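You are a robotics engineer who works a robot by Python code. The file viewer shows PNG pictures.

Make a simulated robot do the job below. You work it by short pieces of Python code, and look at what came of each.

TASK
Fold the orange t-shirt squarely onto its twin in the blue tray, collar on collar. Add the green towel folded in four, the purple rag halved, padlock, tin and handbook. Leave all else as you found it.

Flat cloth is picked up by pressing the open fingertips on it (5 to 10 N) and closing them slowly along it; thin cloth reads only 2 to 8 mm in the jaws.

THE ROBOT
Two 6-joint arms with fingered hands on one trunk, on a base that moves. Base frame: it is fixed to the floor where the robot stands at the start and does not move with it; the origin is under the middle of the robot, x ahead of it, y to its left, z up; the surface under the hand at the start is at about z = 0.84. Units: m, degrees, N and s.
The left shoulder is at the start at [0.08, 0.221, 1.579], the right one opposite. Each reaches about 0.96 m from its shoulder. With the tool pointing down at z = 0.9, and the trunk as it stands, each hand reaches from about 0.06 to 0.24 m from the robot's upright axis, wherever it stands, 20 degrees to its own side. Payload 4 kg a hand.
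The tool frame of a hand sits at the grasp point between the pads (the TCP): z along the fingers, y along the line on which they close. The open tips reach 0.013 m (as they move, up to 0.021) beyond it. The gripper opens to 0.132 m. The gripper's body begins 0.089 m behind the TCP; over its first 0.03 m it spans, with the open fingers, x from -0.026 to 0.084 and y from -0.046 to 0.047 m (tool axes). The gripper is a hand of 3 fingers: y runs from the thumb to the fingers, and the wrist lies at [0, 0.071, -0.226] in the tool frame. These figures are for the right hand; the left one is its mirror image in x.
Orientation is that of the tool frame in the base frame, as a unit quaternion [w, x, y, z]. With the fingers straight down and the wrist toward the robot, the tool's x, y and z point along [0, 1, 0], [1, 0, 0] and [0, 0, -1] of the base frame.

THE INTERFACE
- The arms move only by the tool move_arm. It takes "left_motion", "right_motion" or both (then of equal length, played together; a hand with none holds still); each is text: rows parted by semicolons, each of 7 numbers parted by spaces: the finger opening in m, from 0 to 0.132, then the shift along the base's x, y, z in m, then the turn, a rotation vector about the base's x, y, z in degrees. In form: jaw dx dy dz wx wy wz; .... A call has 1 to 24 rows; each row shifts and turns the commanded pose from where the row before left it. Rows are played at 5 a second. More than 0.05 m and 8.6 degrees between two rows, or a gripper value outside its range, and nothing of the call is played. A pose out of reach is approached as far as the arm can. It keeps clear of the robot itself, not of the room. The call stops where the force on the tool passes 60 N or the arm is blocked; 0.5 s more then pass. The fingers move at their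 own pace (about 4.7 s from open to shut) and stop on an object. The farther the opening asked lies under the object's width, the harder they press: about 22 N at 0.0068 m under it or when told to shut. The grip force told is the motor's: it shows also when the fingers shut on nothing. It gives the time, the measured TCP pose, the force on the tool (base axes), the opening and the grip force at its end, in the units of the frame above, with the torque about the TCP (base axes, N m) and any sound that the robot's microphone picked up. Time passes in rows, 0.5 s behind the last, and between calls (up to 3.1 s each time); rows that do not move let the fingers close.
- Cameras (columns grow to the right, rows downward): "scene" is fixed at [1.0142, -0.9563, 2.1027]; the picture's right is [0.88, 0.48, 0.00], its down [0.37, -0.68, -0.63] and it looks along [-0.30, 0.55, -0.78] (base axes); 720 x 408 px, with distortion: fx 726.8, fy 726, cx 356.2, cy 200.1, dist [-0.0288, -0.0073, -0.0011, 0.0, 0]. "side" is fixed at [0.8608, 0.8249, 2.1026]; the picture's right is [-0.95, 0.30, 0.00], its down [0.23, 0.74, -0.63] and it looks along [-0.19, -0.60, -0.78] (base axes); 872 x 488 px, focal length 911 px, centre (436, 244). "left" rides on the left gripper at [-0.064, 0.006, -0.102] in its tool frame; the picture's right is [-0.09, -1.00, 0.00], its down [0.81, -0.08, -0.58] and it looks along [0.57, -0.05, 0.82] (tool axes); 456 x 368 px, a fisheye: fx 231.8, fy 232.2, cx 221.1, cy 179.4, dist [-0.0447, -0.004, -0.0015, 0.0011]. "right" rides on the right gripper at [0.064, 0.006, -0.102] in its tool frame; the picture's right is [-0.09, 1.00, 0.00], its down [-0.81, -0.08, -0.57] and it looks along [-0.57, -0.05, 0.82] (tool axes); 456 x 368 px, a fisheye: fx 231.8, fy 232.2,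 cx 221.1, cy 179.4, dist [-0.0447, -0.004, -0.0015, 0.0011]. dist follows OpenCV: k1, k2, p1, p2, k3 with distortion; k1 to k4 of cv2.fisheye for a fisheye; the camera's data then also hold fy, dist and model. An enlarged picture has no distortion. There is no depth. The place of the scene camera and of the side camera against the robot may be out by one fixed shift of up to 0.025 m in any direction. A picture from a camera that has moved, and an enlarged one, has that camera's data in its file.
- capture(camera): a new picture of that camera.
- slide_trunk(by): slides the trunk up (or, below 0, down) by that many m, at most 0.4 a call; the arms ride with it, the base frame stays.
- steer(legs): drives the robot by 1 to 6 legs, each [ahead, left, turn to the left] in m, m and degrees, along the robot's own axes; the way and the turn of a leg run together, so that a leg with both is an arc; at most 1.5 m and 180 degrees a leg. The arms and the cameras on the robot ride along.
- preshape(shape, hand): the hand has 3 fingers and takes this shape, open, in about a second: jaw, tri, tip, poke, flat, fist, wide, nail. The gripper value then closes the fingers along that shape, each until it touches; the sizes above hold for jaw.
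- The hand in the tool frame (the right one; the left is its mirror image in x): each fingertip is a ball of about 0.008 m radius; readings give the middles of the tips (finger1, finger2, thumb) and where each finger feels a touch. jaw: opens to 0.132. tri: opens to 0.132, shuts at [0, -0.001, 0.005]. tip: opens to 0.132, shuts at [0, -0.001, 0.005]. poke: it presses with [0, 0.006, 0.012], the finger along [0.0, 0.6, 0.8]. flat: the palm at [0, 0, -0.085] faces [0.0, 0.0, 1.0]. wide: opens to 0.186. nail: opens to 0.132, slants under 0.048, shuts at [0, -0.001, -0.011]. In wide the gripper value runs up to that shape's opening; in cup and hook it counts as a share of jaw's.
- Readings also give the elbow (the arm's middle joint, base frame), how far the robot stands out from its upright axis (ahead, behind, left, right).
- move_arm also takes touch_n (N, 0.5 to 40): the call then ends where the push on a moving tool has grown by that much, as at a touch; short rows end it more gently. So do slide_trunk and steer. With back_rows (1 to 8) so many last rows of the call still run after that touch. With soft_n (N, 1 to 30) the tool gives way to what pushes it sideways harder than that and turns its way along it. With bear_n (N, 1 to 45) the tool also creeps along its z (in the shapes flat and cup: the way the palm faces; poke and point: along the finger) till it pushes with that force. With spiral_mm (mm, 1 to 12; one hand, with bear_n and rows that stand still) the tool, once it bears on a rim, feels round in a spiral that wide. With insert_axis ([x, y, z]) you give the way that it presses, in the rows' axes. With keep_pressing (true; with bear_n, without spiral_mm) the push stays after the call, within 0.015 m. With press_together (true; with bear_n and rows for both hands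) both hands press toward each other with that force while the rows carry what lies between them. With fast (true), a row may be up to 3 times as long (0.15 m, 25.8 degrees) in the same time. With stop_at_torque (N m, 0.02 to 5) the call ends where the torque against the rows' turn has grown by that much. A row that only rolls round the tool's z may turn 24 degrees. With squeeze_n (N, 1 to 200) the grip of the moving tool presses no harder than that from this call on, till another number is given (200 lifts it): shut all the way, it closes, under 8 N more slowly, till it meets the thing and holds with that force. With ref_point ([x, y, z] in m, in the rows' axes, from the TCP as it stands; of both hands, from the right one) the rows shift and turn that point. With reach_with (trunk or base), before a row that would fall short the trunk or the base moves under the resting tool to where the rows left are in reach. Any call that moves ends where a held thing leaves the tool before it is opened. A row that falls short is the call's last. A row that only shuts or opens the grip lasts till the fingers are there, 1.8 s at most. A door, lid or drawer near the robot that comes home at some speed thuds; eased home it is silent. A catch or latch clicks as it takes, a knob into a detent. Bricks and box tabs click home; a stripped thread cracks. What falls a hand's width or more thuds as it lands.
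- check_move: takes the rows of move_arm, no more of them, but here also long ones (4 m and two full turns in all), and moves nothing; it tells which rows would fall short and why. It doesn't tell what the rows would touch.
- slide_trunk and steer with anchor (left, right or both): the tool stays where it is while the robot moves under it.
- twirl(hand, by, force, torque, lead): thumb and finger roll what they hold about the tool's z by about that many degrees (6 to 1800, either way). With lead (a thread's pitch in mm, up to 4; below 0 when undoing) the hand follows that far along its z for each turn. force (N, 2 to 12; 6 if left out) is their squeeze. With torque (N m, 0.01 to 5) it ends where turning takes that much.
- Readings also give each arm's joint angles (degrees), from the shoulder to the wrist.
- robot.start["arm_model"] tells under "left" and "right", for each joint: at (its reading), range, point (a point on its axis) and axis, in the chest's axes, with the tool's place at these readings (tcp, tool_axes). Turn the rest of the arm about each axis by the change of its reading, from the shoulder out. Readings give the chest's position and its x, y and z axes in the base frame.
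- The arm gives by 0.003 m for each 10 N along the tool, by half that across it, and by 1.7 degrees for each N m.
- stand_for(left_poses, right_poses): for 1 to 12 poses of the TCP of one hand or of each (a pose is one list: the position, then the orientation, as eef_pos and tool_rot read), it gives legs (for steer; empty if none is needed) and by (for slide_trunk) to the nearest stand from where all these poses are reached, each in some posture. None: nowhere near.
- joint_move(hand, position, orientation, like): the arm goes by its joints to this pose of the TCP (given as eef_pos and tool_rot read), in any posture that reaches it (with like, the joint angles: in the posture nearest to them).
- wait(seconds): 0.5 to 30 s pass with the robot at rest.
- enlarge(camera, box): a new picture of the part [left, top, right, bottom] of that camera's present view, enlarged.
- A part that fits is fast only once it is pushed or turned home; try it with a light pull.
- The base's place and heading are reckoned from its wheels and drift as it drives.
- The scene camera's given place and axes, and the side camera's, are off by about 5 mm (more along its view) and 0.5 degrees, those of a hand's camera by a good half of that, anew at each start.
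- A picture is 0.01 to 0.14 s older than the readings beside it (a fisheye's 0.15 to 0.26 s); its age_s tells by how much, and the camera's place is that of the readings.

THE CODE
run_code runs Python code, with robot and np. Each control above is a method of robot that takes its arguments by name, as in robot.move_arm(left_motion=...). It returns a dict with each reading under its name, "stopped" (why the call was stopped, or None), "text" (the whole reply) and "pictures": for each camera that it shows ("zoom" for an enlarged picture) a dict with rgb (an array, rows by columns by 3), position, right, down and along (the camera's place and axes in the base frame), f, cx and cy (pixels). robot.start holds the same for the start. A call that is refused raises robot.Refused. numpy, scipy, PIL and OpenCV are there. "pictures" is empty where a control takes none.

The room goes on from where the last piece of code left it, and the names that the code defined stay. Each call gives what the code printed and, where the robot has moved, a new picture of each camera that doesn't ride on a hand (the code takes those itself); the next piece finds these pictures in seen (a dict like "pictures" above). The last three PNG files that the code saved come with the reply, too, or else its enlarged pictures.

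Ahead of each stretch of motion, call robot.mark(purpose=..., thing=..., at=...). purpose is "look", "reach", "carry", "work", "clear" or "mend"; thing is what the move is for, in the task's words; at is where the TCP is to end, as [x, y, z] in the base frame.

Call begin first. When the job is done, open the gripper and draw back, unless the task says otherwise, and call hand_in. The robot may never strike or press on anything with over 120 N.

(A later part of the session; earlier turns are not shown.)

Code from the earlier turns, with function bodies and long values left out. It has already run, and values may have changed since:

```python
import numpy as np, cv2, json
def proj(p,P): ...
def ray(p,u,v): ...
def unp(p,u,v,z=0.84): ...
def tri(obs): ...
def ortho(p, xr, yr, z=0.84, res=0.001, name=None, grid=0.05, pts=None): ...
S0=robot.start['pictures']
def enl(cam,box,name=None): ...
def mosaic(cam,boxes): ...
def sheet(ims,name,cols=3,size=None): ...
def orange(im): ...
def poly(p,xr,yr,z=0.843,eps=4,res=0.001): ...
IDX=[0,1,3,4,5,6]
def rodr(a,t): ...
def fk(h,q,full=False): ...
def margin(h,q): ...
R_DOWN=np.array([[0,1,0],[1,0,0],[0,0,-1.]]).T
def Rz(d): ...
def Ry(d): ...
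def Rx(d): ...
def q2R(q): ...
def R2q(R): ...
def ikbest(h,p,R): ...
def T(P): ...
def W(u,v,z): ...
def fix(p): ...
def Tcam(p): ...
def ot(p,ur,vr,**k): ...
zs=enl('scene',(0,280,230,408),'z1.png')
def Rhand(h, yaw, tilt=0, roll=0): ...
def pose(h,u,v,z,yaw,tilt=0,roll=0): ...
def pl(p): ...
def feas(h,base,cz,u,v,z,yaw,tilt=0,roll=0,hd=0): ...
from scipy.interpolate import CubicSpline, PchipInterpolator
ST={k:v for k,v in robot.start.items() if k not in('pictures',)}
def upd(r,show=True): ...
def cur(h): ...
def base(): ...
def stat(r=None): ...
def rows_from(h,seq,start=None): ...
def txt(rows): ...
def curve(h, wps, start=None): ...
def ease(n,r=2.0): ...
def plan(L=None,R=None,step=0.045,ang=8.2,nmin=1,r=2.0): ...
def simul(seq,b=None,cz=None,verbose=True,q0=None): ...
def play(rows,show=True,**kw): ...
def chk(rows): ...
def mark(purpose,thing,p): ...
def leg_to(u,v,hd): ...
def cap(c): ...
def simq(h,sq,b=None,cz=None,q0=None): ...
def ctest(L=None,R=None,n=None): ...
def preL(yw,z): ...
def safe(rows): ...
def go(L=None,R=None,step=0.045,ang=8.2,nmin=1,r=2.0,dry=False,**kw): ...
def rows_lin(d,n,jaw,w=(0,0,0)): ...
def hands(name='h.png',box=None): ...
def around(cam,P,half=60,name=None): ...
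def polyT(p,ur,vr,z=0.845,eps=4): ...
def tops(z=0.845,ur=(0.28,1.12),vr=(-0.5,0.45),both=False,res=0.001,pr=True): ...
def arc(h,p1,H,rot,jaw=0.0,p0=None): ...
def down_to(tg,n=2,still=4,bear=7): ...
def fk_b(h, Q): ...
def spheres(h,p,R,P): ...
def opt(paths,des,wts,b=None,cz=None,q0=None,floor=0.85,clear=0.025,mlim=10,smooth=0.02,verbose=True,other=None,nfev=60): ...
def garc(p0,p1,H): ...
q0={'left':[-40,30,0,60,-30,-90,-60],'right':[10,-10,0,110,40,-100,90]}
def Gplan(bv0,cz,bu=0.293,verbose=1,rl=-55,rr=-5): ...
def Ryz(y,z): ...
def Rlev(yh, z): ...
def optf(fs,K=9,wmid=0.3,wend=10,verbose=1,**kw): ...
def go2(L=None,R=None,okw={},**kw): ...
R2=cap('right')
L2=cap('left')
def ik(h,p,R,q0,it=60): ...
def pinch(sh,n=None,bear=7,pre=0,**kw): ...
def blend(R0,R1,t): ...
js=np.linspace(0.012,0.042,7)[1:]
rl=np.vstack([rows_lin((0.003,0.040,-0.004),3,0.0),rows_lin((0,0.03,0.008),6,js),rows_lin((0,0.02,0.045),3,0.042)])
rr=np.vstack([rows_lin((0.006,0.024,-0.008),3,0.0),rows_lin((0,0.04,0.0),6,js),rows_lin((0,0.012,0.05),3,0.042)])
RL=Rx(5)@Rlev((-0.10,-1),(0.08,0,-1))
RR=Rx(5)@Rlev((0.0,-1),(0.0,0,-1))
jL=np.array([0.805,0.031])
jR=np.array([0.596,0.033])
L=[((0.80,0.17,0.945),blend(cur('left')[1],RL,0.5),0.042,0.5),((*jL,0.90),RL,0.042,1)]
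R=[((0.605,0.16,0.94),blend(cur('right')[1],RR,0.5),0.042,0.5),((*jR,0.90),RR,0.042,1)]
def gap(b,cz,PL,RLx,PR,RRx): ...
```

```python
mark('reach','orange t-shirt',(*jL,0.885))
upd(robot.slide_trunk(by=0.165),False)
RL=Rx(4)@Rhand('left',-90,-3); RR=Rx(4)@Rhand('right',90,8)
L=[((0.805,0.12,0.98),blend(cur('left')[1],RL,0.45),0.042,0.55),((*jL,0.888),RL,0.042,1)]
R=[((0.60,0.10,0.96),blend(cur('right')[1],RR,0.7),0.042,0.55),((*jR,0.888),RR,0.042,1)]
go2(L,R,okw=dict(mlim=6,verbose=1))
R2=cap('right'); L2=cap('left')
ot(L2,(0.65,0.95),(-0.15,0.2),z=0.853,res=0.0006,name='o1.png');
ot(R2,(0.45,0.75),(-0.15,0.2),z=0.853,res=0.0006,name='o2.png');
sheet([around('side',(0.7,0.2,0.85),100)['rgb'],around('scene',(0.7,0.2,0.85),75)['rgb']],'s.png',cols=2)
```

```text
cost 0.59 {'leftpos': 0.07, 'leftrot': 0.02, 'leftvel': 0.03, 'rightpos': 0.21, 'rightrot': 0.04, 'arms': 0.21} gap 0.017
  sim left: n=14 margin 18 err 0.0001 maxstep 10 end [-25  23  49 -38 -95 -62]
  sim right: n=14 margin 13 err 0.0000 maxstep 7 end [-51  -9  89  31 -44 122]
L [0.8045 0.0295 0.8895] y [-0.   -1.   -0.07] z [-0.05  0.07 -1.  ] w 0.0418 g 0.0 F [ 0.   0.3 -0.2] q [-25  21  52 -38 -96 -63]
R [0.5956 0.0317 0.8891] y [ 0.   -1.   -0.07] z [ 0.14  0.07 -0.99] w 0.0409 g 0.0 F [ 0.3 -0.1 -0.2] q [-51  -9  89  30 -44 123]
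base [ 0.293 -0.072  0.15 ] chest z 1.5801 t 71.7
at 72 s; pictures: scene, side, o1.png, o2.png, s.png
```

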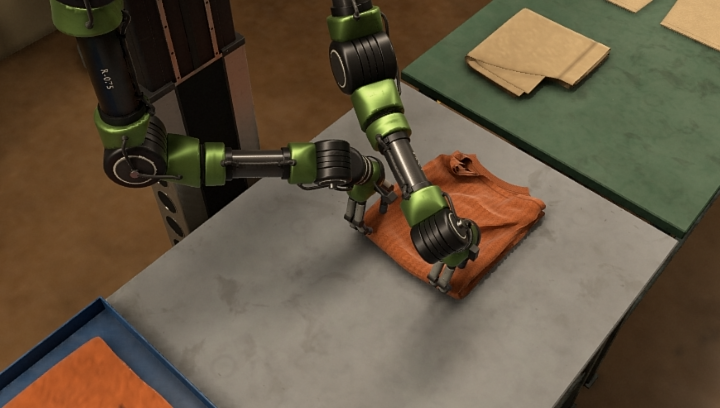

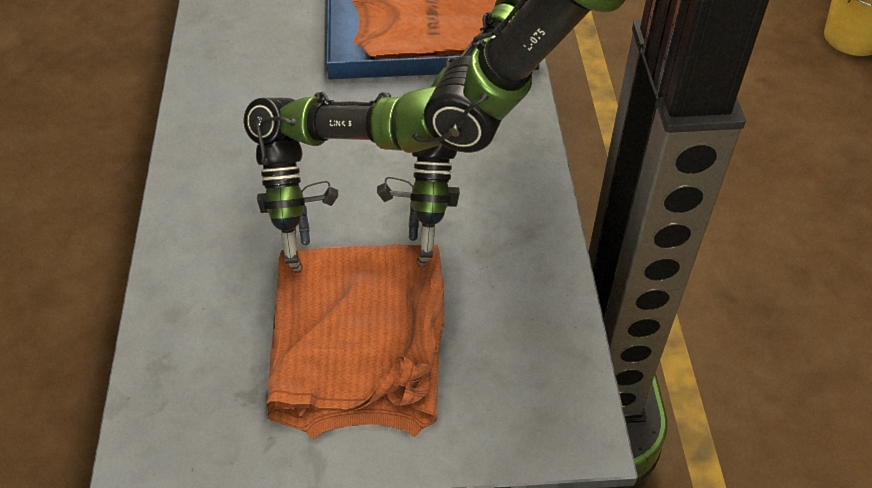

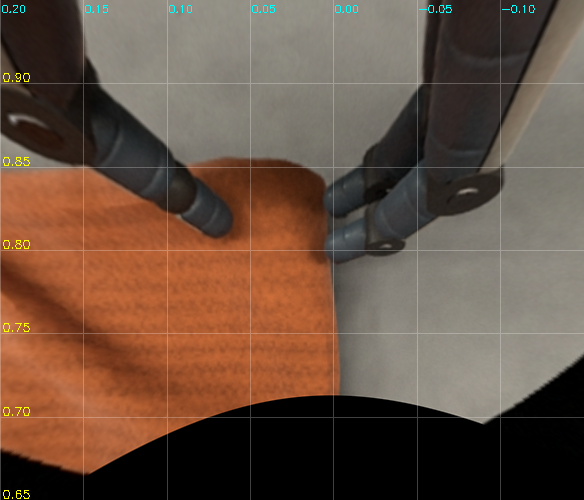

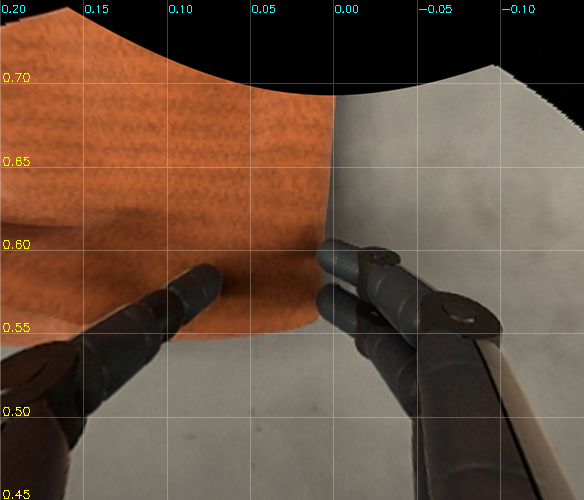

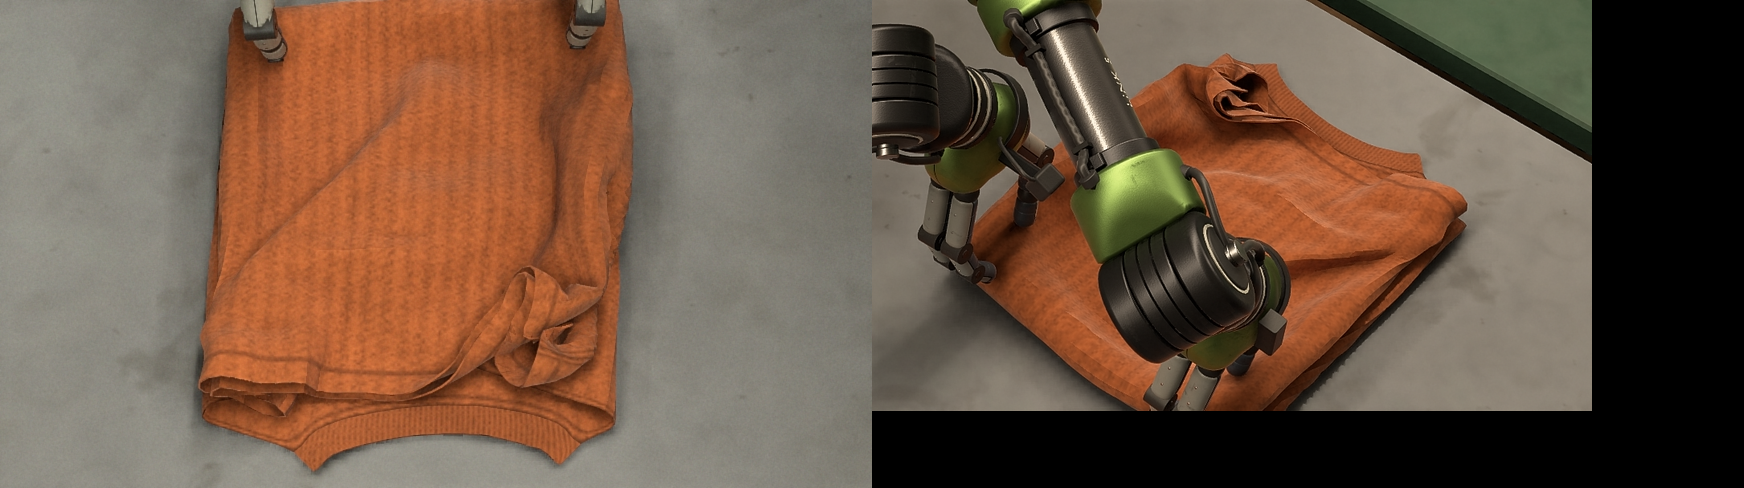

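```python
mark('reach','orange t-shirt',(0.806,0.034,0.858))
tg={'left':(0.806,0.034,0.864),'right':(0.595,0.038,0.864)}
rows={h:rows_lin(np.asarray(p)-cur(h)[0],2,0.042) for h,p in tg.items()}
play(rows,show=False)
r=play({h:rows_lin((0,0,0),5,0.042) for h in tg},bear_n=8)
if all(ST[h+'_contact_force'][2]>2.5 for h in tg):
    mark('work','orange t-shirt',(0.806,0.05,0.857))
    r=pinch({'left':(0.0,0.016),'right':(0.0,0.016)},bear=8,pre=1)
    hands(box=(130,70,330,250))
    sheet([around('side',(0.7,0.12,0.85),100)['rgb'],around('scene',(0.7,0.12,0.85),75)['rgb']],'s.png',cols=2)
```

```text
L [0.8063 0.0349 0.8592] y [-0.   -1.   -0.07] z [-0.05  0.07 -1.  ] w 0.0418 g 0.0 F [-0.2 -1.3  4.9] q [-24  25  40 -38 -89 -58]
R [0.5954 0.0391 0.8601] y [ 0.   -1.   -0.07] z [ 0.14  0.07 -0.99] w 0.0437 g 0.0 F [-1.3 -1.4  4.7] q [-52  -6  82  33 -39 120]
base [ 0.293 -0.072  0.15 ] chest z 1.5802 t 74.6
L [0.8063 0.05   0.8574] y [-0.   -1.   -0.07] z [-0.05  0.07 -1.  ] w 0.0192 g 22.2 F [ 0.1 -2.5  8.6] q [-22  24  42 -39 -88 -60]
R [0.5965 0.0545 0.8572] y [ 0.   -1.   -0.07] z [ 0.14  0.07 -0.99] w 0.0189 g 22.5 F [ 0.1 -2.2  8. ] q [-54  -4  79  32 -38 122]
base [ 0.293 -0.072  0.15 ] chest z 1.5802 t 77.5
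at 78 s; pictures: scene, side, h.png, s.png
```

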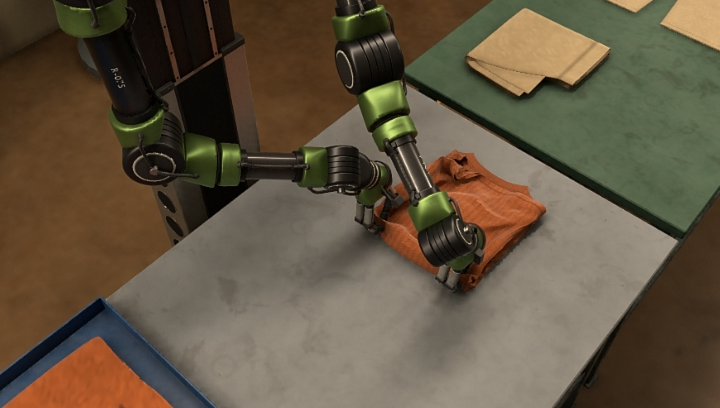

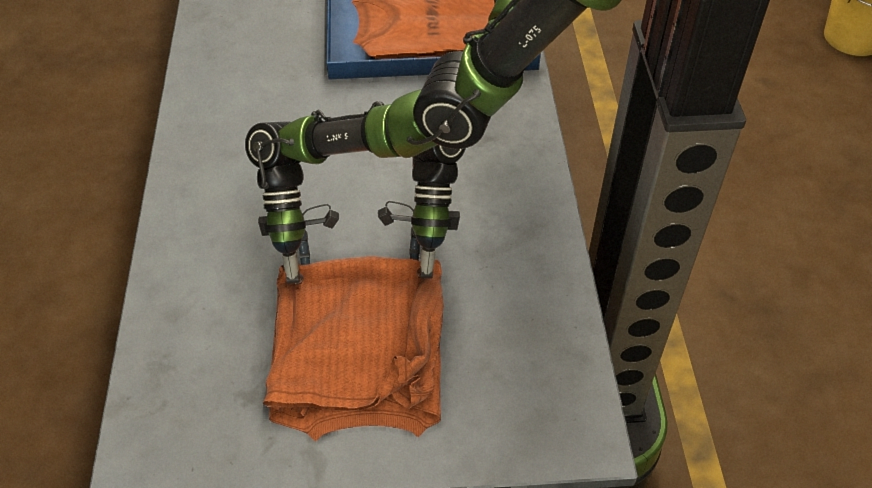

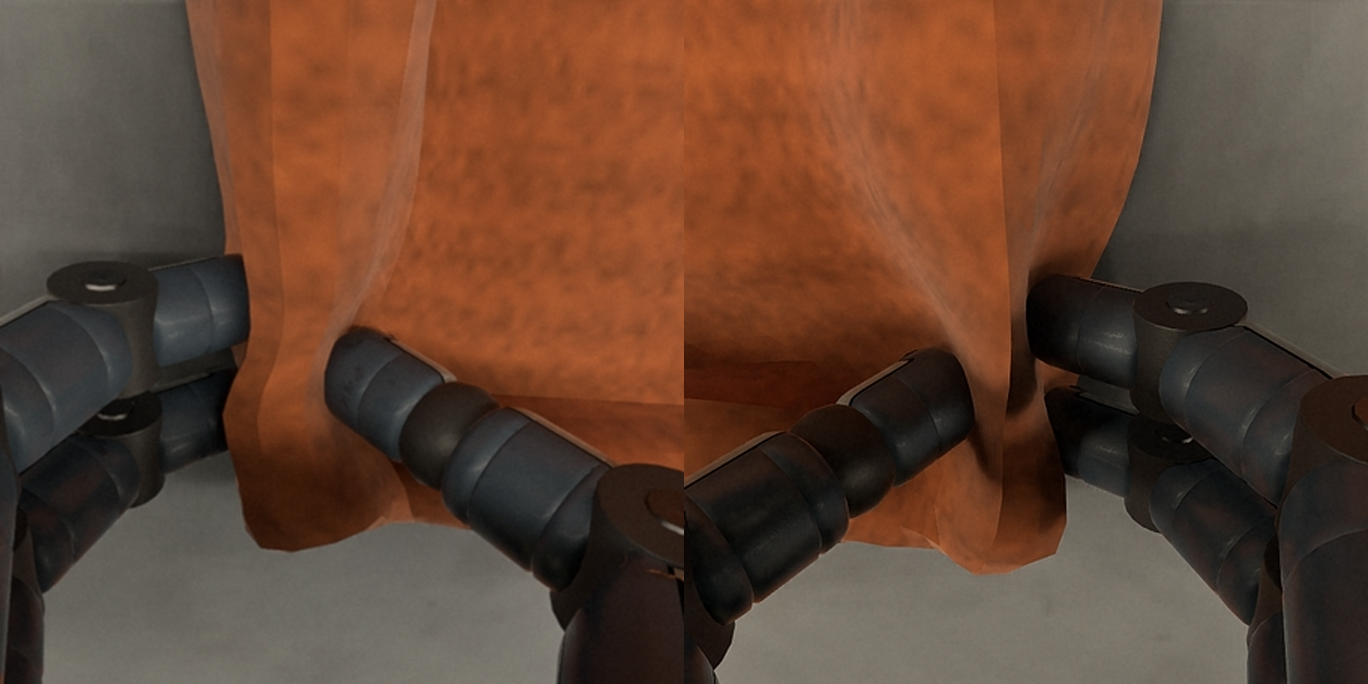

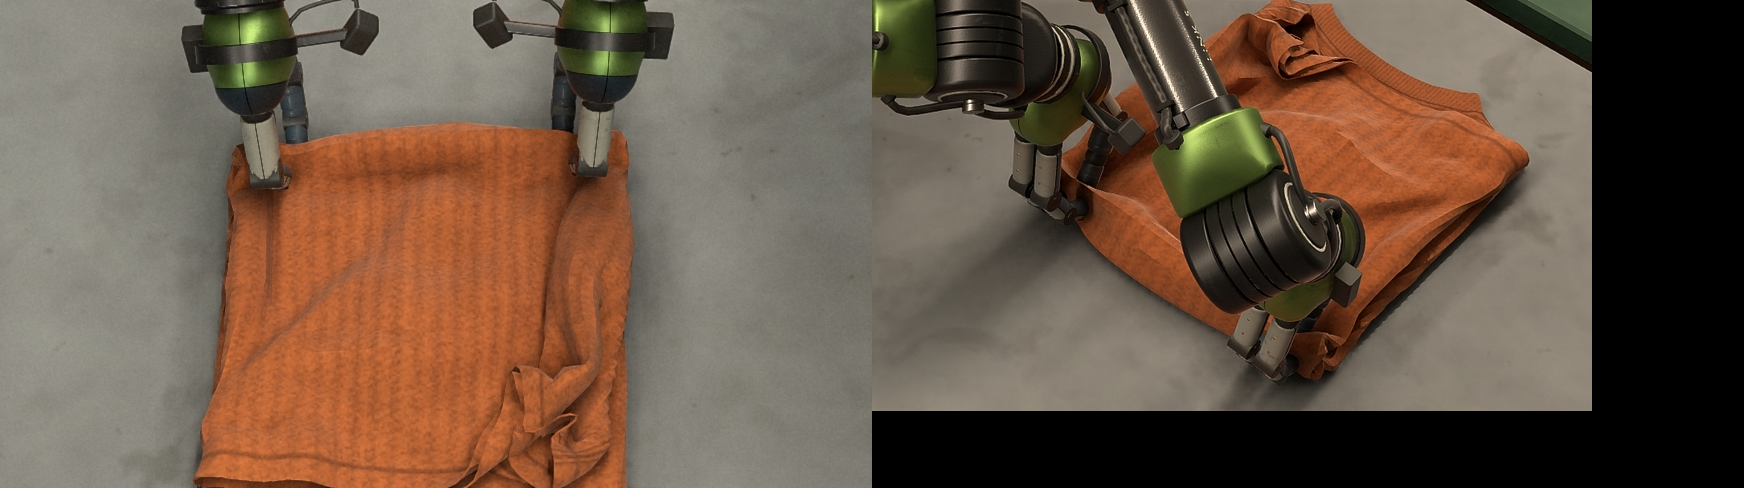

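```python
(pl0,Rl0),(pr0,Rr0)=cur('left'),cur('right'); M0=(pl0+pr0)/2; HS=np.linalg.norm(pl0-pr0)/2; psi0=np.degrees(np.arctan2(*(pl0-pr0)[[1,0]]))
def liftf(Ms,psis,phis,ss):
    fm=PchipInterpolator(ss,np.array(Ms)); fp=PchipInterpolator(ss,psis); fph=PchipInterpolator(ss,phis)
    Rn=Rz(-90)@R_DOWN
    def mk(sg,R0_):
        def f(t):
            ps=float(fp(t)); d=Rz(ps)@np.array([HS,0,0])
            return fm(t)+sg*d, Rz(ps-psi0*(1-t))@Rx(-float(fph(t)))@blend(R0_,Rn,2*t),0.0
        return f
    return {'left':mk(1,Rl0),'right':mk(-1,Rr0)}
fs=liftf([M0,(0.72,0.09,0.99),(0.77,0.10,1.13),(0.85,0.04,1.225),(0.95,-0.072,1.25)],[psi0,4,25,60,90],[0,25,55,72,78],[0,0.25,0.5,0.75,1])
o=optf(fs,K=11,wmid=0.4,wend=2,floor=0.84,mlim=8,verbose=2)
go(o['left'],o['right'],step=0.036,dry=True)
```

```text
cost 0.44 {'leftrot': 0.03, 'leftvel': 0.1, 'leftacc': 0.03, 'rightrot': 0.14, 'rightvel': 0.09, 'rightacc': 0.05} gap 0.025
   l [0.806 0.05  0.857] y [-0.   -1.   -0.07] z [-0.05  0.07 -1.  ] [-23  25  40 -39 -88 -59]
   l [0.811 0.071 0.91 ] y [ 0.04 -0.98  0.22] z [ 0.02 -0.21 -0.98] [-13  12  71 -27 -91 -73]
   l [0.82  0.09  0.963] y [ 0.08 -0.89  0.46] z [ 0.11 -0.45 -0.89] [ -3   8  85 -13 -92 -81]
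   l [0.831 0.105 1.018] y [ 0.11 -0.75  0.66] z [ 0.22 -0.63 -0.75] [  6   7  93   1 -94 -83]
   l [0.848 0.125 1.078] y [ 0.15 -0.61  0.78] z [ 0.35 -0.71 -0.62] [ 12   7  99  11 -98 -79]
   l [0.865 0.144 1.13 ] y [ 0.2  -0.48  0.85] z [ 0.48 -0.71 -0.52] [  17    8  104   17 -102  -72]
   l [0.881 0.151 1.176] y [ 0.25 -0.36  0.9 ] z [ 0.62 -0.66 -0.43] [  17    8  109   21 -103  -59]
   l [0.895 0.14  1.214] y [ 0.27 -0.25  0.93] z [ 0.75 -0.55 -0.36] [  14    6  116   21 -101  -44]
   l [0.91  0.119 1.233] y [ 0.26 -0.15  0.95] z [ 0.87 -0.39 -0.3 ] [  7   4 120  15 -95 -27]
   l [0.928 0.083 1.245] y [ 0.24 -0.07  0.97] z [ 0.94 -0.21 -0.25] [ -4   4 121   4 -89  -8]
   l [0.95  0.033 1.25 ] y [ 0.21 -0.    0.98] z [ 0.98 -0.01 -0.21] [-17   7 115 -10 -86  14]
   r [0.596 0.055 0.857] y [ 0.   -1.   -0.07] z [ 0.14  0.07 -0.99] [-53  -5  79  33 -38 121]
   r [0.601 0.072 0.91 ] y [ 0.07 -1.   -0.05] z [ 0.11  0.06 -0.99] [-53  -4  87  30 -50 124]
   r [0.61  0.081 0.963] y [ 0.14 -0.99  0.02] z [ 0.11 -0.01 -0.99] [-53   0  94  25 -63 127]
   r [0.622 0.081 1.018] y [ 0.22 -0.96  0.14] z [ 0.16 -0.1  -0.98] [-54   4  99  20 -77 128]
   r [0.645 0.071 1.078] y [ 0.28 -0.89  0.35] z [ 0.28 -0.27 -0.92] [-57   9 103  10 -93 127]
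   r [0.675 0.056 1.13 ] y [ 0.28 -0.76  0.59] z [ 0.48 -0.42 -0.77] [ -61   13  104   -5 -103  118]
   r [0.716 0.022 1.176] y [ 0.25 -0.6   0.76] z [ 0.67 -0.46 -0.58] [ -60   12  108  -18 -107  102]
   r [ 0.769 -0.028  1.214] y [ 0.24 -0.42  0.88] z [ 0.8  -0.43 -0.42] [ -54    9  113  -25 -107   81]
   r [ 0.826 -0.073  1.233] y [ 0.23 -0.26  0.94] z [ 0.89 -0.33 -0.31] [ -45    6  117  -26 -102   60]
   r [ 0.887 -0.123  1.245] y [ 0.23 -0.12  0.97] z [ 0.95 -0.18 -0.25] [-32   5 118 -21 -94  38]
   r [ 0.95  -0.177  1.25 ] y [ 0.21 -0.    0.98] z [ 0.98 -0.01 -0.21] [-17   7 115 -11 -86  15]
  sim left: n=26 margin 12 err 0.0001 maxstep 12 end [-17   7 115 -10 -86  14]
  sim right: n=26 margin 7 err 0.0000 maxstep 10 end [-17   7 115 -11 -86  15]
at 79 s; pictures: scene, side
```

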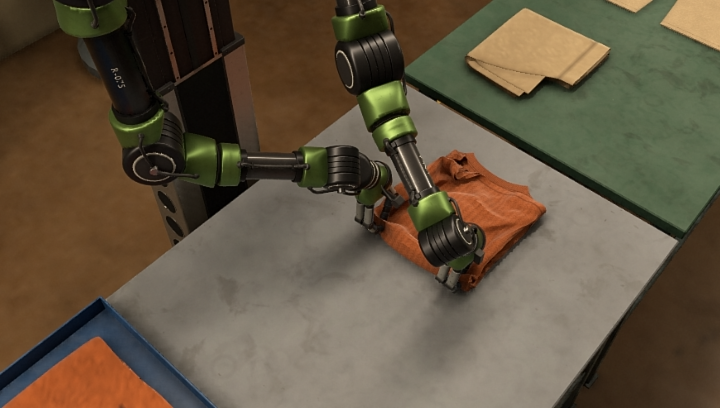

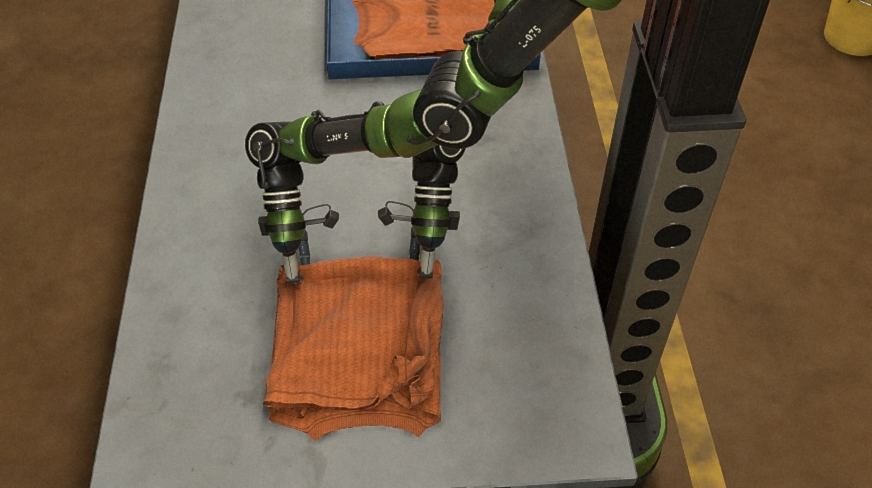

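```python
mark('carry','orange t-shirt',(0.39,-0.547,0.90))
seq,rows=plan(o['left'],o['right'],step=0.036); print(len(rows['left']))
play({h:x[:11] for h,x in rows.items()})
REST={h:s[11:] for h,s in seq.items()}
sheet([around('side',(0.72,0.15,0.95),120)['rgb'],around('scene',(0.72,0.15,0.95),100)['rgb']],'s.png',cols=2)
```

```text
26
L [0.8498 0.1298 1.0837] y [ 0.16 -0.58  0.8 ] z [ 0.36 -0.72 -0.6 ] w 0.0155 g 22.4 F [-1.  -1.5 -2. ] q [ 14   7 100  12 -99 -79]
R [0.6495 0.0699 1.0832] y [ 0.28 -0.87  0.4 ] z [ 0.31 -0.31 -0.9 ] w 0.018 g 22.3 F [ 1.  -0.2 -1.7] q [-58  11 102   7 -94 126]
base [ 0.293 -0.072  0.15 ] chest z 1.5801 t 82.4
at 83 s; pictures: scene, side, s.png
```

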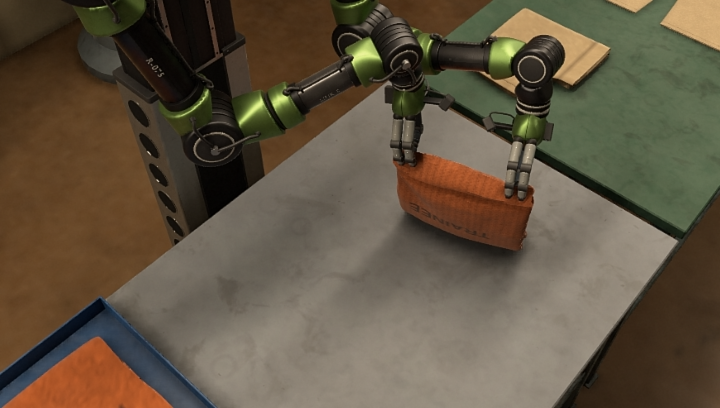

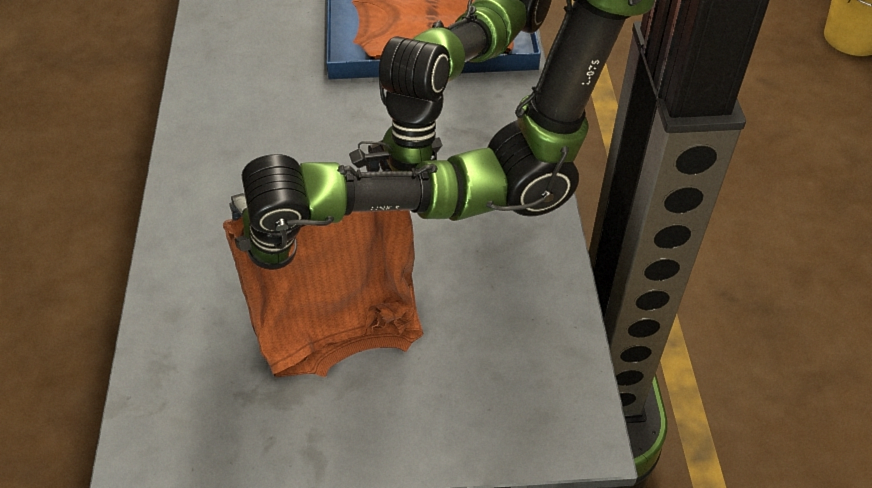

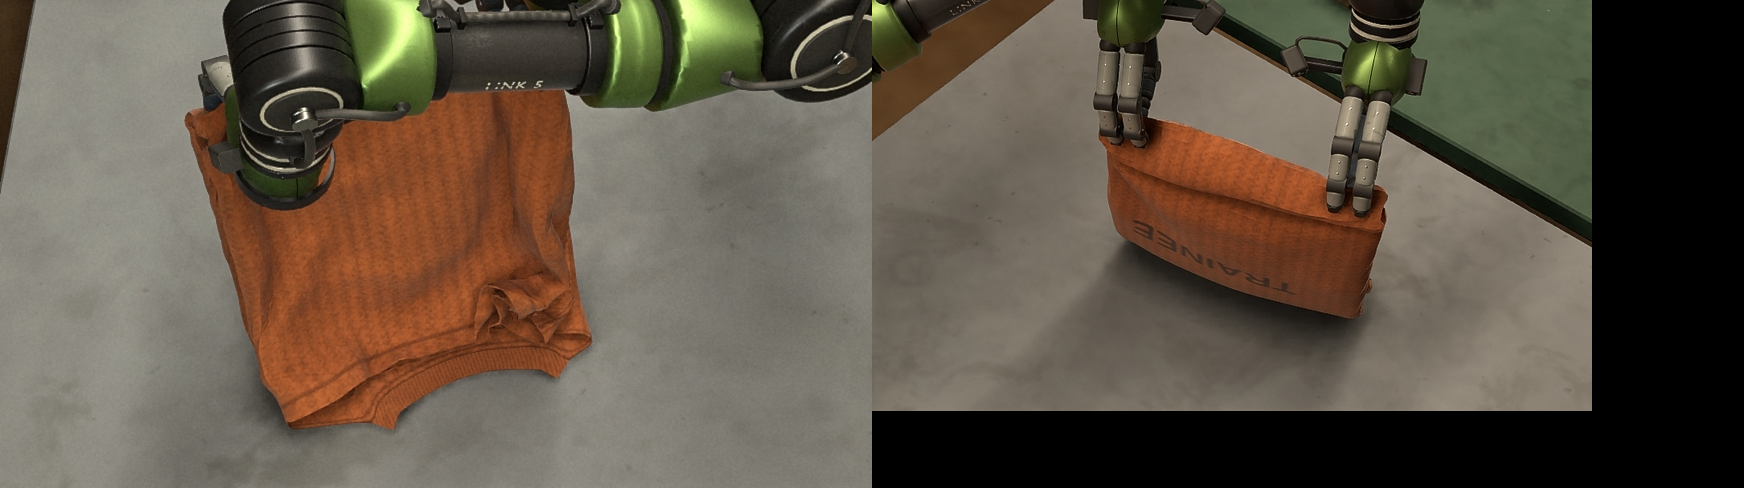

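```python
rows={h:np.array(rows_from(h,s)) for h,s in REST.items()}
play(rows)
hs_=fix(around('scene',(0.95,-0.07,1.07),120,'z1.png')); hd_=fix(around('side',(0.95,-0.07,1.07),140,'z2.png'))
hands()
```

```text
L [0.9504 0.0328 1.2499] y [ 0.21 -0.01  0.98] z [ 0.98 -0.01 -0.21] w 0.0149 g 21.9 F [ 0.8 -2.4 -3.4] q [-17   7 116 -10 -87  13]
R [ 0.9497 -0.1765  1.2497] y [ 0.21 -0.    0.98] z [ 0.98 -0.   -0.21] w 0.0158 g 21.8 F [-2.   1.3 -3.9] q [-18   7 116 -11 -87  16]
base [ 0.293 -0.072  0.15 ] chest z 1.5801 t 87.3
at 88 s; pictures: scene, side, z1.png, z2.png, h.png
```

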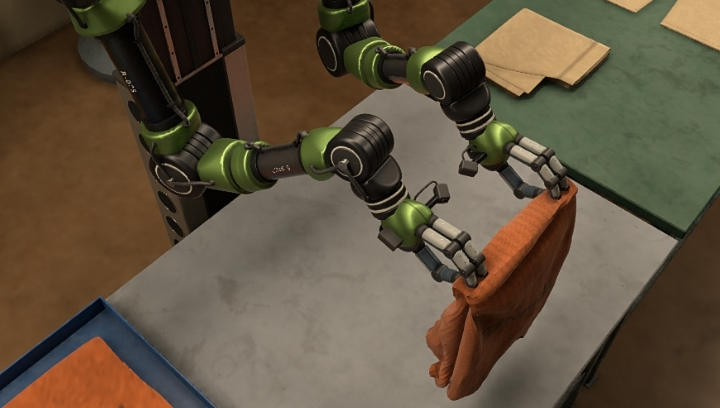

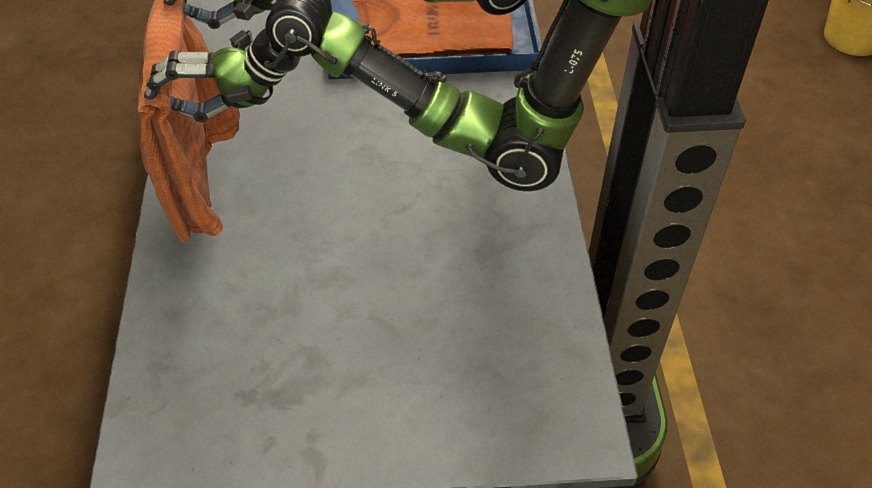

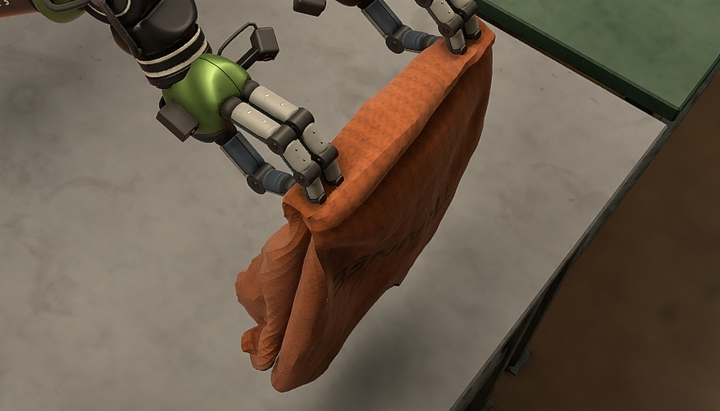

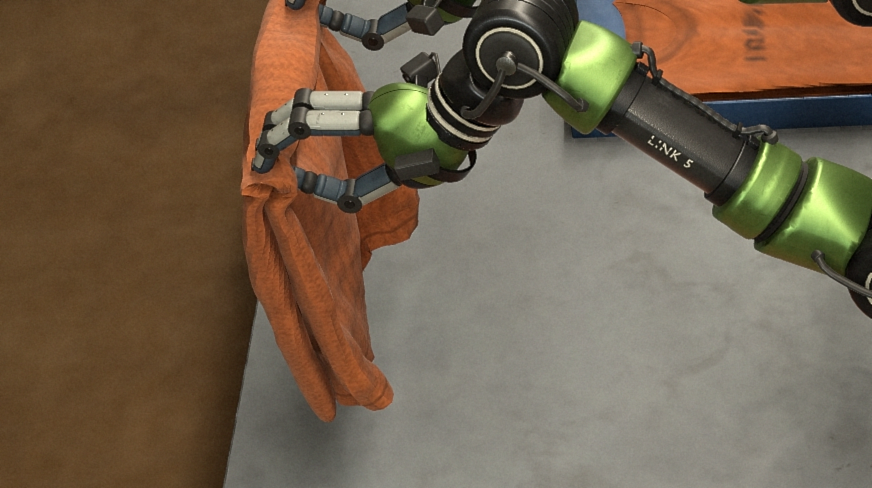

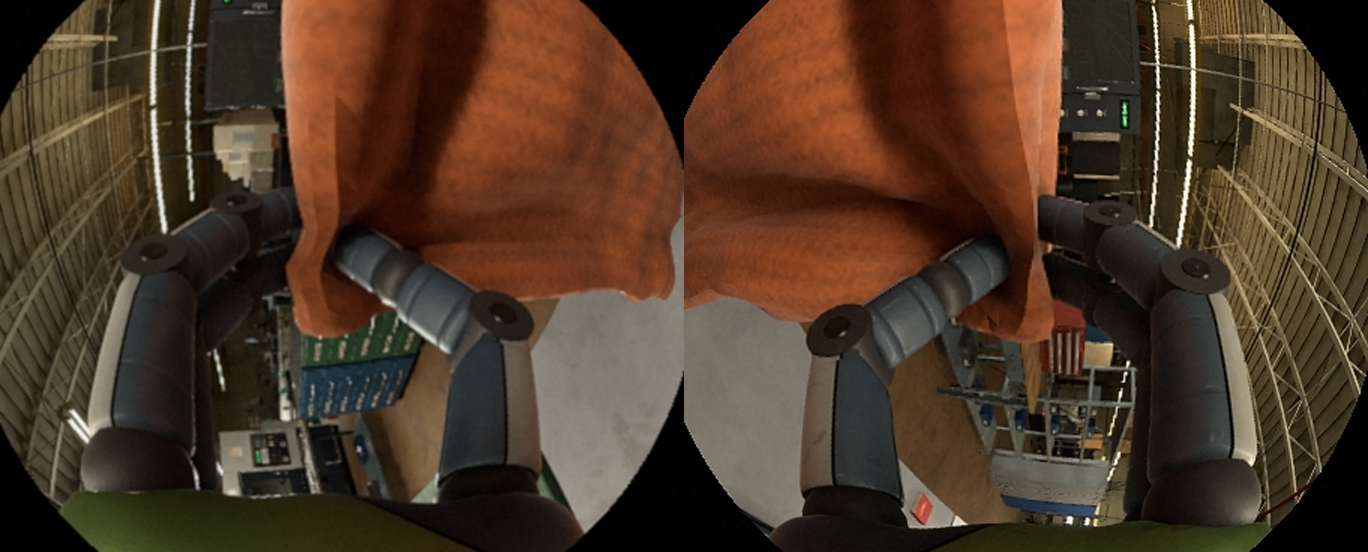

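```python
def onv(p,u,v,vv):
    w=T(ray(p,u,v)); o=T(np.asarray(p['position'])); return o+w*(vv-o[1])/w[1]
def onu(p,u,v,uu):
    w=T(ray(p,u,v)); o=T(np.asarray(p['position'])); return o+w*(uu-o[0])/w[0]
for vv in (0.05,0.065,0.08): print('left shoulder',np.round(onv(hd_,328,420,vv),3),'left hem',np.round(onv(hd_,385,408,vv),3))
for vv in (-0.19,-0.205): print('right shoulder',np.round(onv(hs_,280,391,vv),3),'hem',np.round(onv(hs_,258,368,vv),3),np.round(onv(hs_,238,290,vv+0.04),3))
print('collar tip?',np.round(onu(hs_,398,286,0.96),3))
b=base()
for x,z,tl in ((0.70,1.2,75),(0.36,0.905,60),(0.31,0.92,60),(0.36,0.90,45)):
    print(x,z,tl,ctest(L=[((b[0]+x,b[1]+0.105,z),Rhand('left',0,tl),0)],R=[((b[0]+x,b[1]-0.105,z),Rhand('right',0,tl),0)])[:200], feas('left',b[:2],1.58,b[0]+x,b[1]+0.105,z,0,tl))
```

```text
left shoulder [0.974 0.05  0.961] left hem [0.919 0.05  0.974]
left shoulder [0.969 0.065 0.979] left hem [0.915 0.065 0.992]
left shoulder [0.963 0.08  0.997] left hem [0.91 0.08 1.01]
right shoulder [ 0.967 -0.19   0.894] hem [ 0.937 -0.19   0.906] [ 0.875 -0.15   0.942]
right shoulder [ 0.974 -0.205  0.93 ] hem [ 0.945 -0.205  0.941] [ 0.884 -0.165  0.974]
collar tip? [0.96  0.092 0.723]
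0.7 1.2 75 every row is in reach (35, [-15, 12, 102, -9, -80, 14])
0.36 0.905 60 every row is in reach (39, [-43, -27, 98, -16, -57, 51])
0.31 0.92 60 every row is in reach (33, [-58, -33, 103, -19, -61, 66])
0.36 0.9 45 every row is in reach (42, [-34, -24, 101, -3, -73, 34])
at 88 s; pictures: scene, side
```

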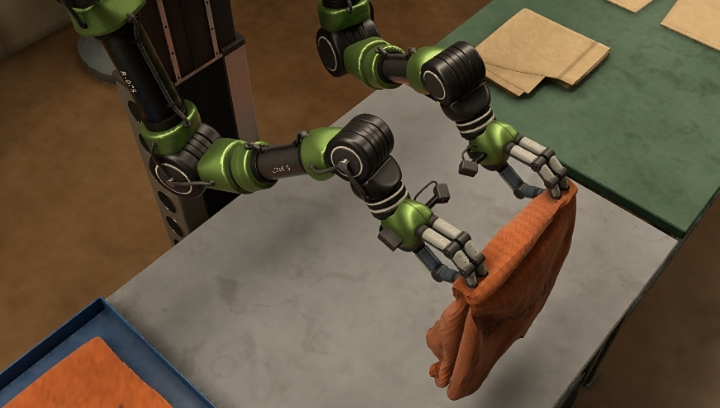

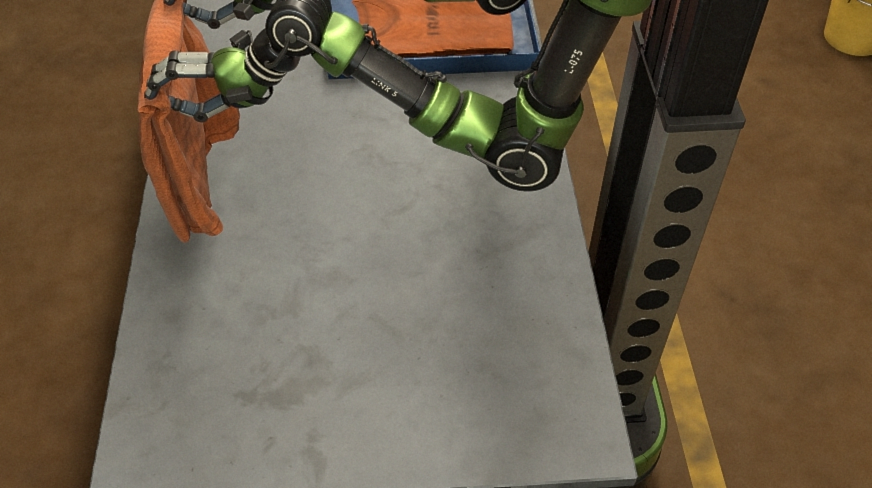

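```python
b=base()
l1=[-0.225,-0.16,0.0]; l2=[0.045-(b[0]-0.225),-0.652-(b[1]-0.16),-0.15]
mark('carry','orange t-shirt',(0.70,-0.547,1.25))
upd(robot.steer(legs=[l1,l2]))
zs_=fix(enl('side',(300,0,560,146),'z2.png')); zc_=fix(enl('scene',(0,200,300,408),'z1.png'))
hands()
```

```text
L [ 0.7086 -0.5275  1.2497] y [ 0.21 -0.    0.98] z [ 0.98 -0.   -0.21] w 0.0149 g 21.9 F [ 0.6 -2.7 -3. ] q [-17   7 116 -10 -87  13]
R [ 0.7083 -0.7373  1.2501] y [ 0.21 -0.    0.98] z [ 0.98 -0.   -0.21] w 0.0158 g 21.9 F [-1.7  0.3 -4.4] q [-18   7 116 -11 -87  15]
base [ 0.047 -0.638  0.25 ] chest z 1.5801 t 93.1
at 94 s; pictures: scene, side, z2.png, z1.png, h.png
```

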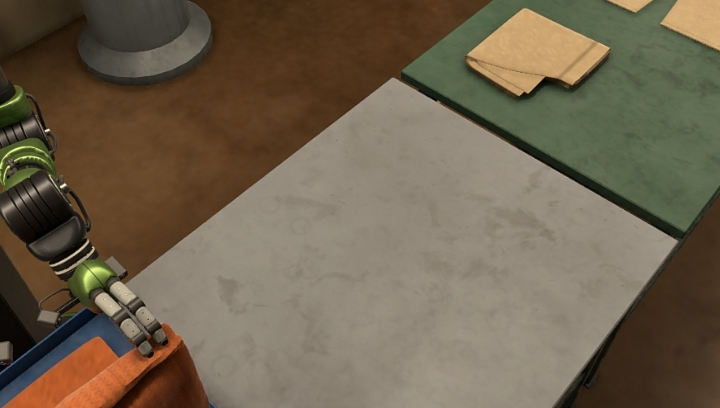

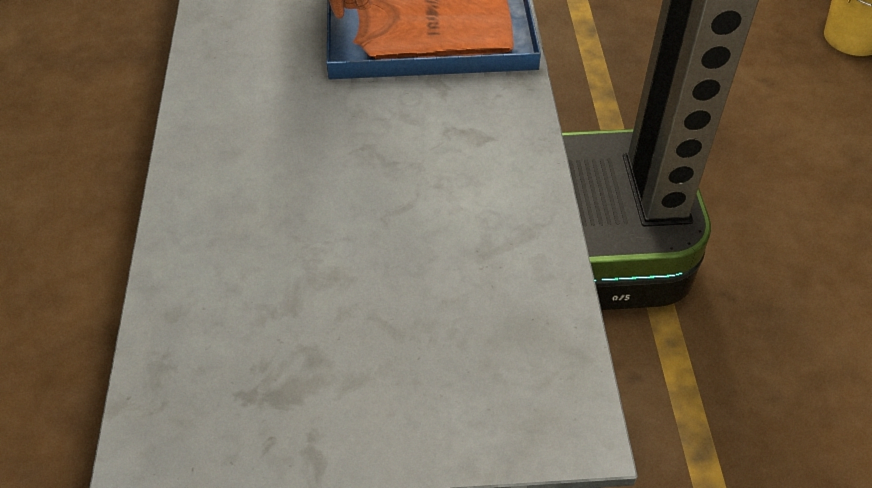

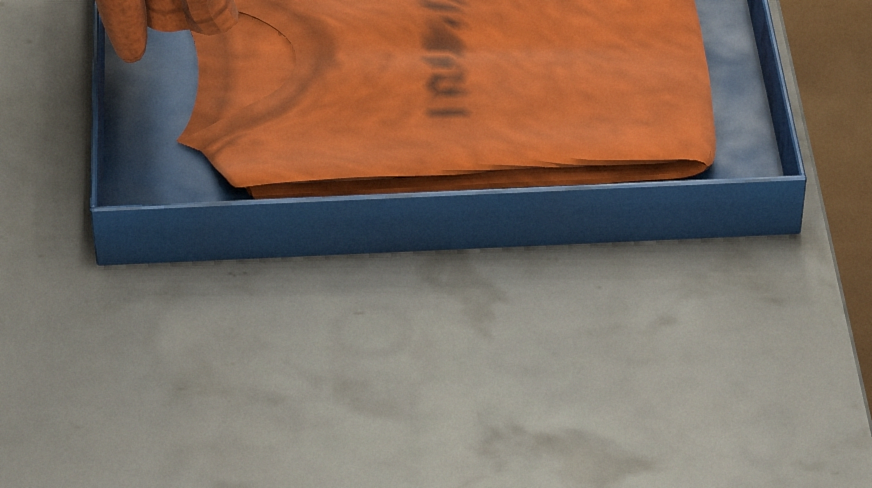

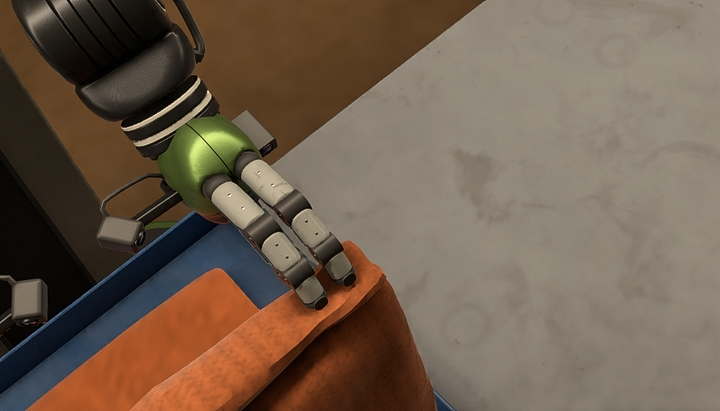

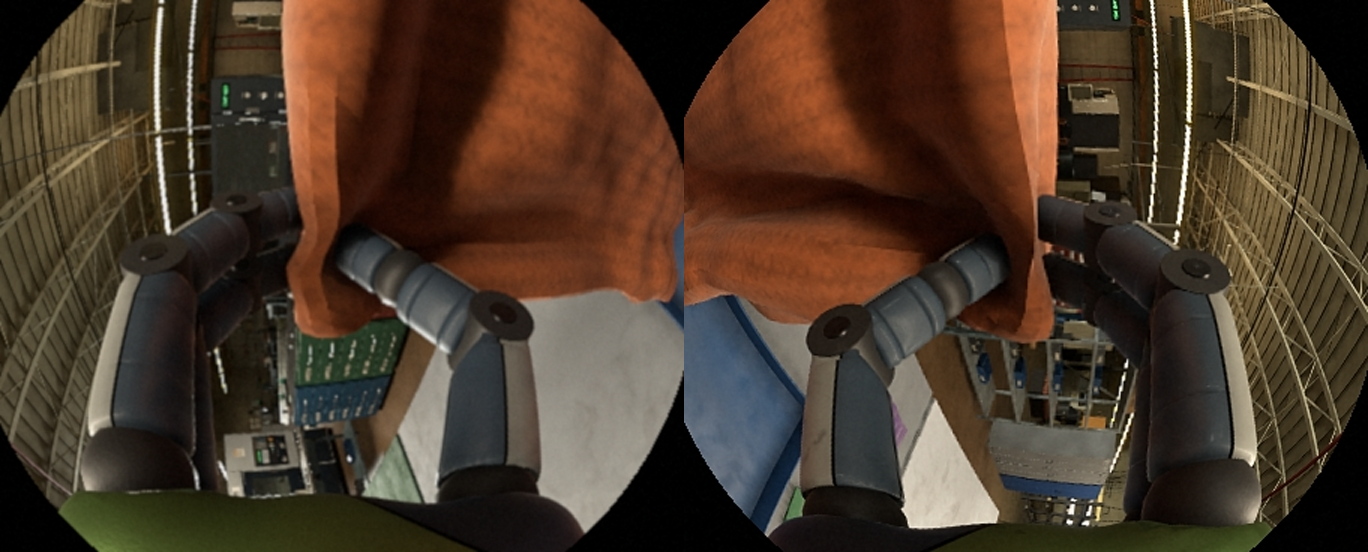

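```python
def tipsT(h):
    p,R=cur(h); return np.array([p+R@np.array(t) for t in ST[h+'_fingertips']])
tp=tipsT('left'); print(tp)
d=np.array([0.9504,0.0328,1.2499])-cur('left')[0]
for nm,p,px,off in(('before',hs_,[(458,47),(473,34)],d),('now',zc_,[(316,299),(346,275)],0*d)):
    for q in px:
        X=T(unp(p,*q,tp[0][2]+0.004)); e=[X-(t+off) for t in tp[:2]]; print(nm,np.round(min(e,key=np.linalg.norm),4))
a=fix(enl('side',(580,130,740,250),'z1.png'))
ot(zs_,(0.3,0.8),(-0.75,-0.4),z=0.862,res=0.0006,name='o1.png');
for nm,q in (('tip',(178,141)),('shoulder',(232,186)),('fold corner',(714,160)),('fold mid',(700,20)),('neck back',(199,70)),('neck front',(296,60))):
    print(nm,[np.round(T(unp(zs_,*q,z)),3)[:2].tolist() for z in (0.853,0.865)])
for q in ((219,268),(130,330),(30,404),(258,305)):
    print('scene',[np.round(T(unp(zc_,*q,z)),3)[:2].tolist() for z in (0.853,0.865,0.872)])
print('tray near-left top corner',T(tri([(zs_,805,180),(fix(zs),317,56)])[0]))
print('twin corner',T(tri([(zs_,712,158),(zc_,220,269)])[0]))
```

```text
[[ 0.71582213 -0.54000796  1.26088492]
 [ 0.71590726 -0.51600988  1.26166924]
 [ 0.70644666 -0.52740732  1.24055774]]
before [ 0.0031 -0.0037  0.0038]
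before [ 0.0049 -0.0058  0.003 ]
now [-0.0015 -0.0144  0.004 ]
now [-0.0008  0.0096  0.004 ]
tip [[0.71, -0.57], [0.71, -0.555]]
shoulder [[0.677, -0.523], [0.676, -0.508]]
fold corner [[0.37, -0.528], [0.372, -0.513]]
fold mid [[0.362, -0.673], [0.364, -0.657]]
neck back [[0.696, -0.642], [0.695, -0.626]]
neck front [[0.632, -0.648], [0.632, -0.632]]
scene [[0.377, -0.527], [0.385, -0.529], [0.39, -0.53]]
scene [[0.37, -0.623], [0.377, -0.624], [0.382, -0.624]]
scene [[0.365, -0.727], [0.373, -0.727], [0.378, -0.726]]
scene [[0.439, -0.526], [0.446, -0.527], [0.45, -0.528]]
tray near-left top corner [ 0.32128087 -0.47529369  0.87689523]
twin corner [ 0.37406684 -0.52781583  0.85209047]
at 94 s; pictures: z1.png, o1.png
```

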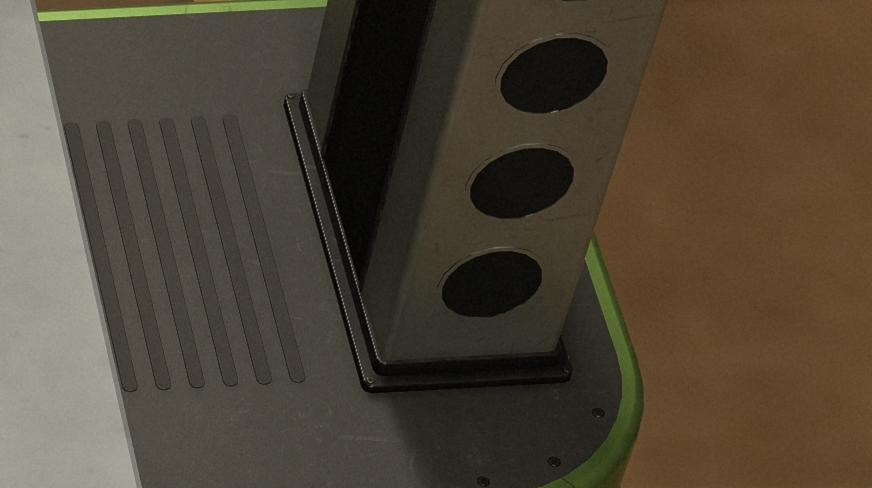

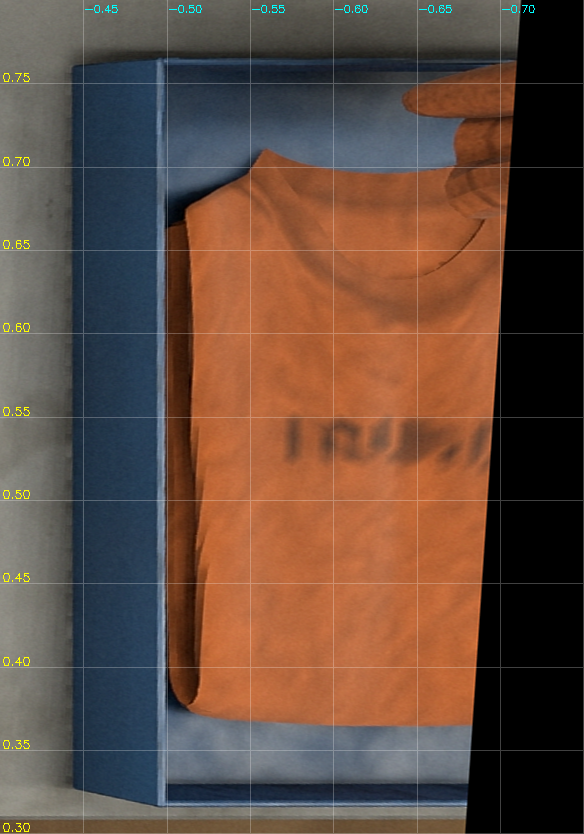

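```python
pz=dict(S0['side']); pz.update(f=1791.9,cx=14.1,cy=7.9); pz=fix(pz)
b=base()
for z in (0.21,0.225,0.24):
    s=[unp(pz,*q,z) for q in((608,383),(502,203))]; loc=[x-np.array([-0.0008,-0.0034,0]) for x in s]
    n=[T(unp(a,*q,z)) for q in((370,381),(291,96))]
    pred=[np.array([b[0],b[1],0])+Rz(b[2])@l for l in loc]
    print(z,np.round(loc,3).tolist(),'seen-pred',np.round(np.array(n)-pred,4)[:,:2].tolist())
```

```text
0.21 [[-0.092, 0.111, 0.21], [-0.088, -0.148, 0.21]] seen-pred [[0.0128, -0.0259], [0.0082, -0.0328]]
0.225 [[-0.084, 0.117, 0.225], [-0.08, -0.14, 0.225]] seen-pred [[0.0106, -0.0193], [0.006, -0.0261]]
0.24 [[-0.077, 0.123, 0.24], [-0.073, -0.133, 0.24]] seen-pred [[0.0085, -0.0127], [0.0039, -0.0195]]
at 94 s; pictures: none, as the robot has not moved
```

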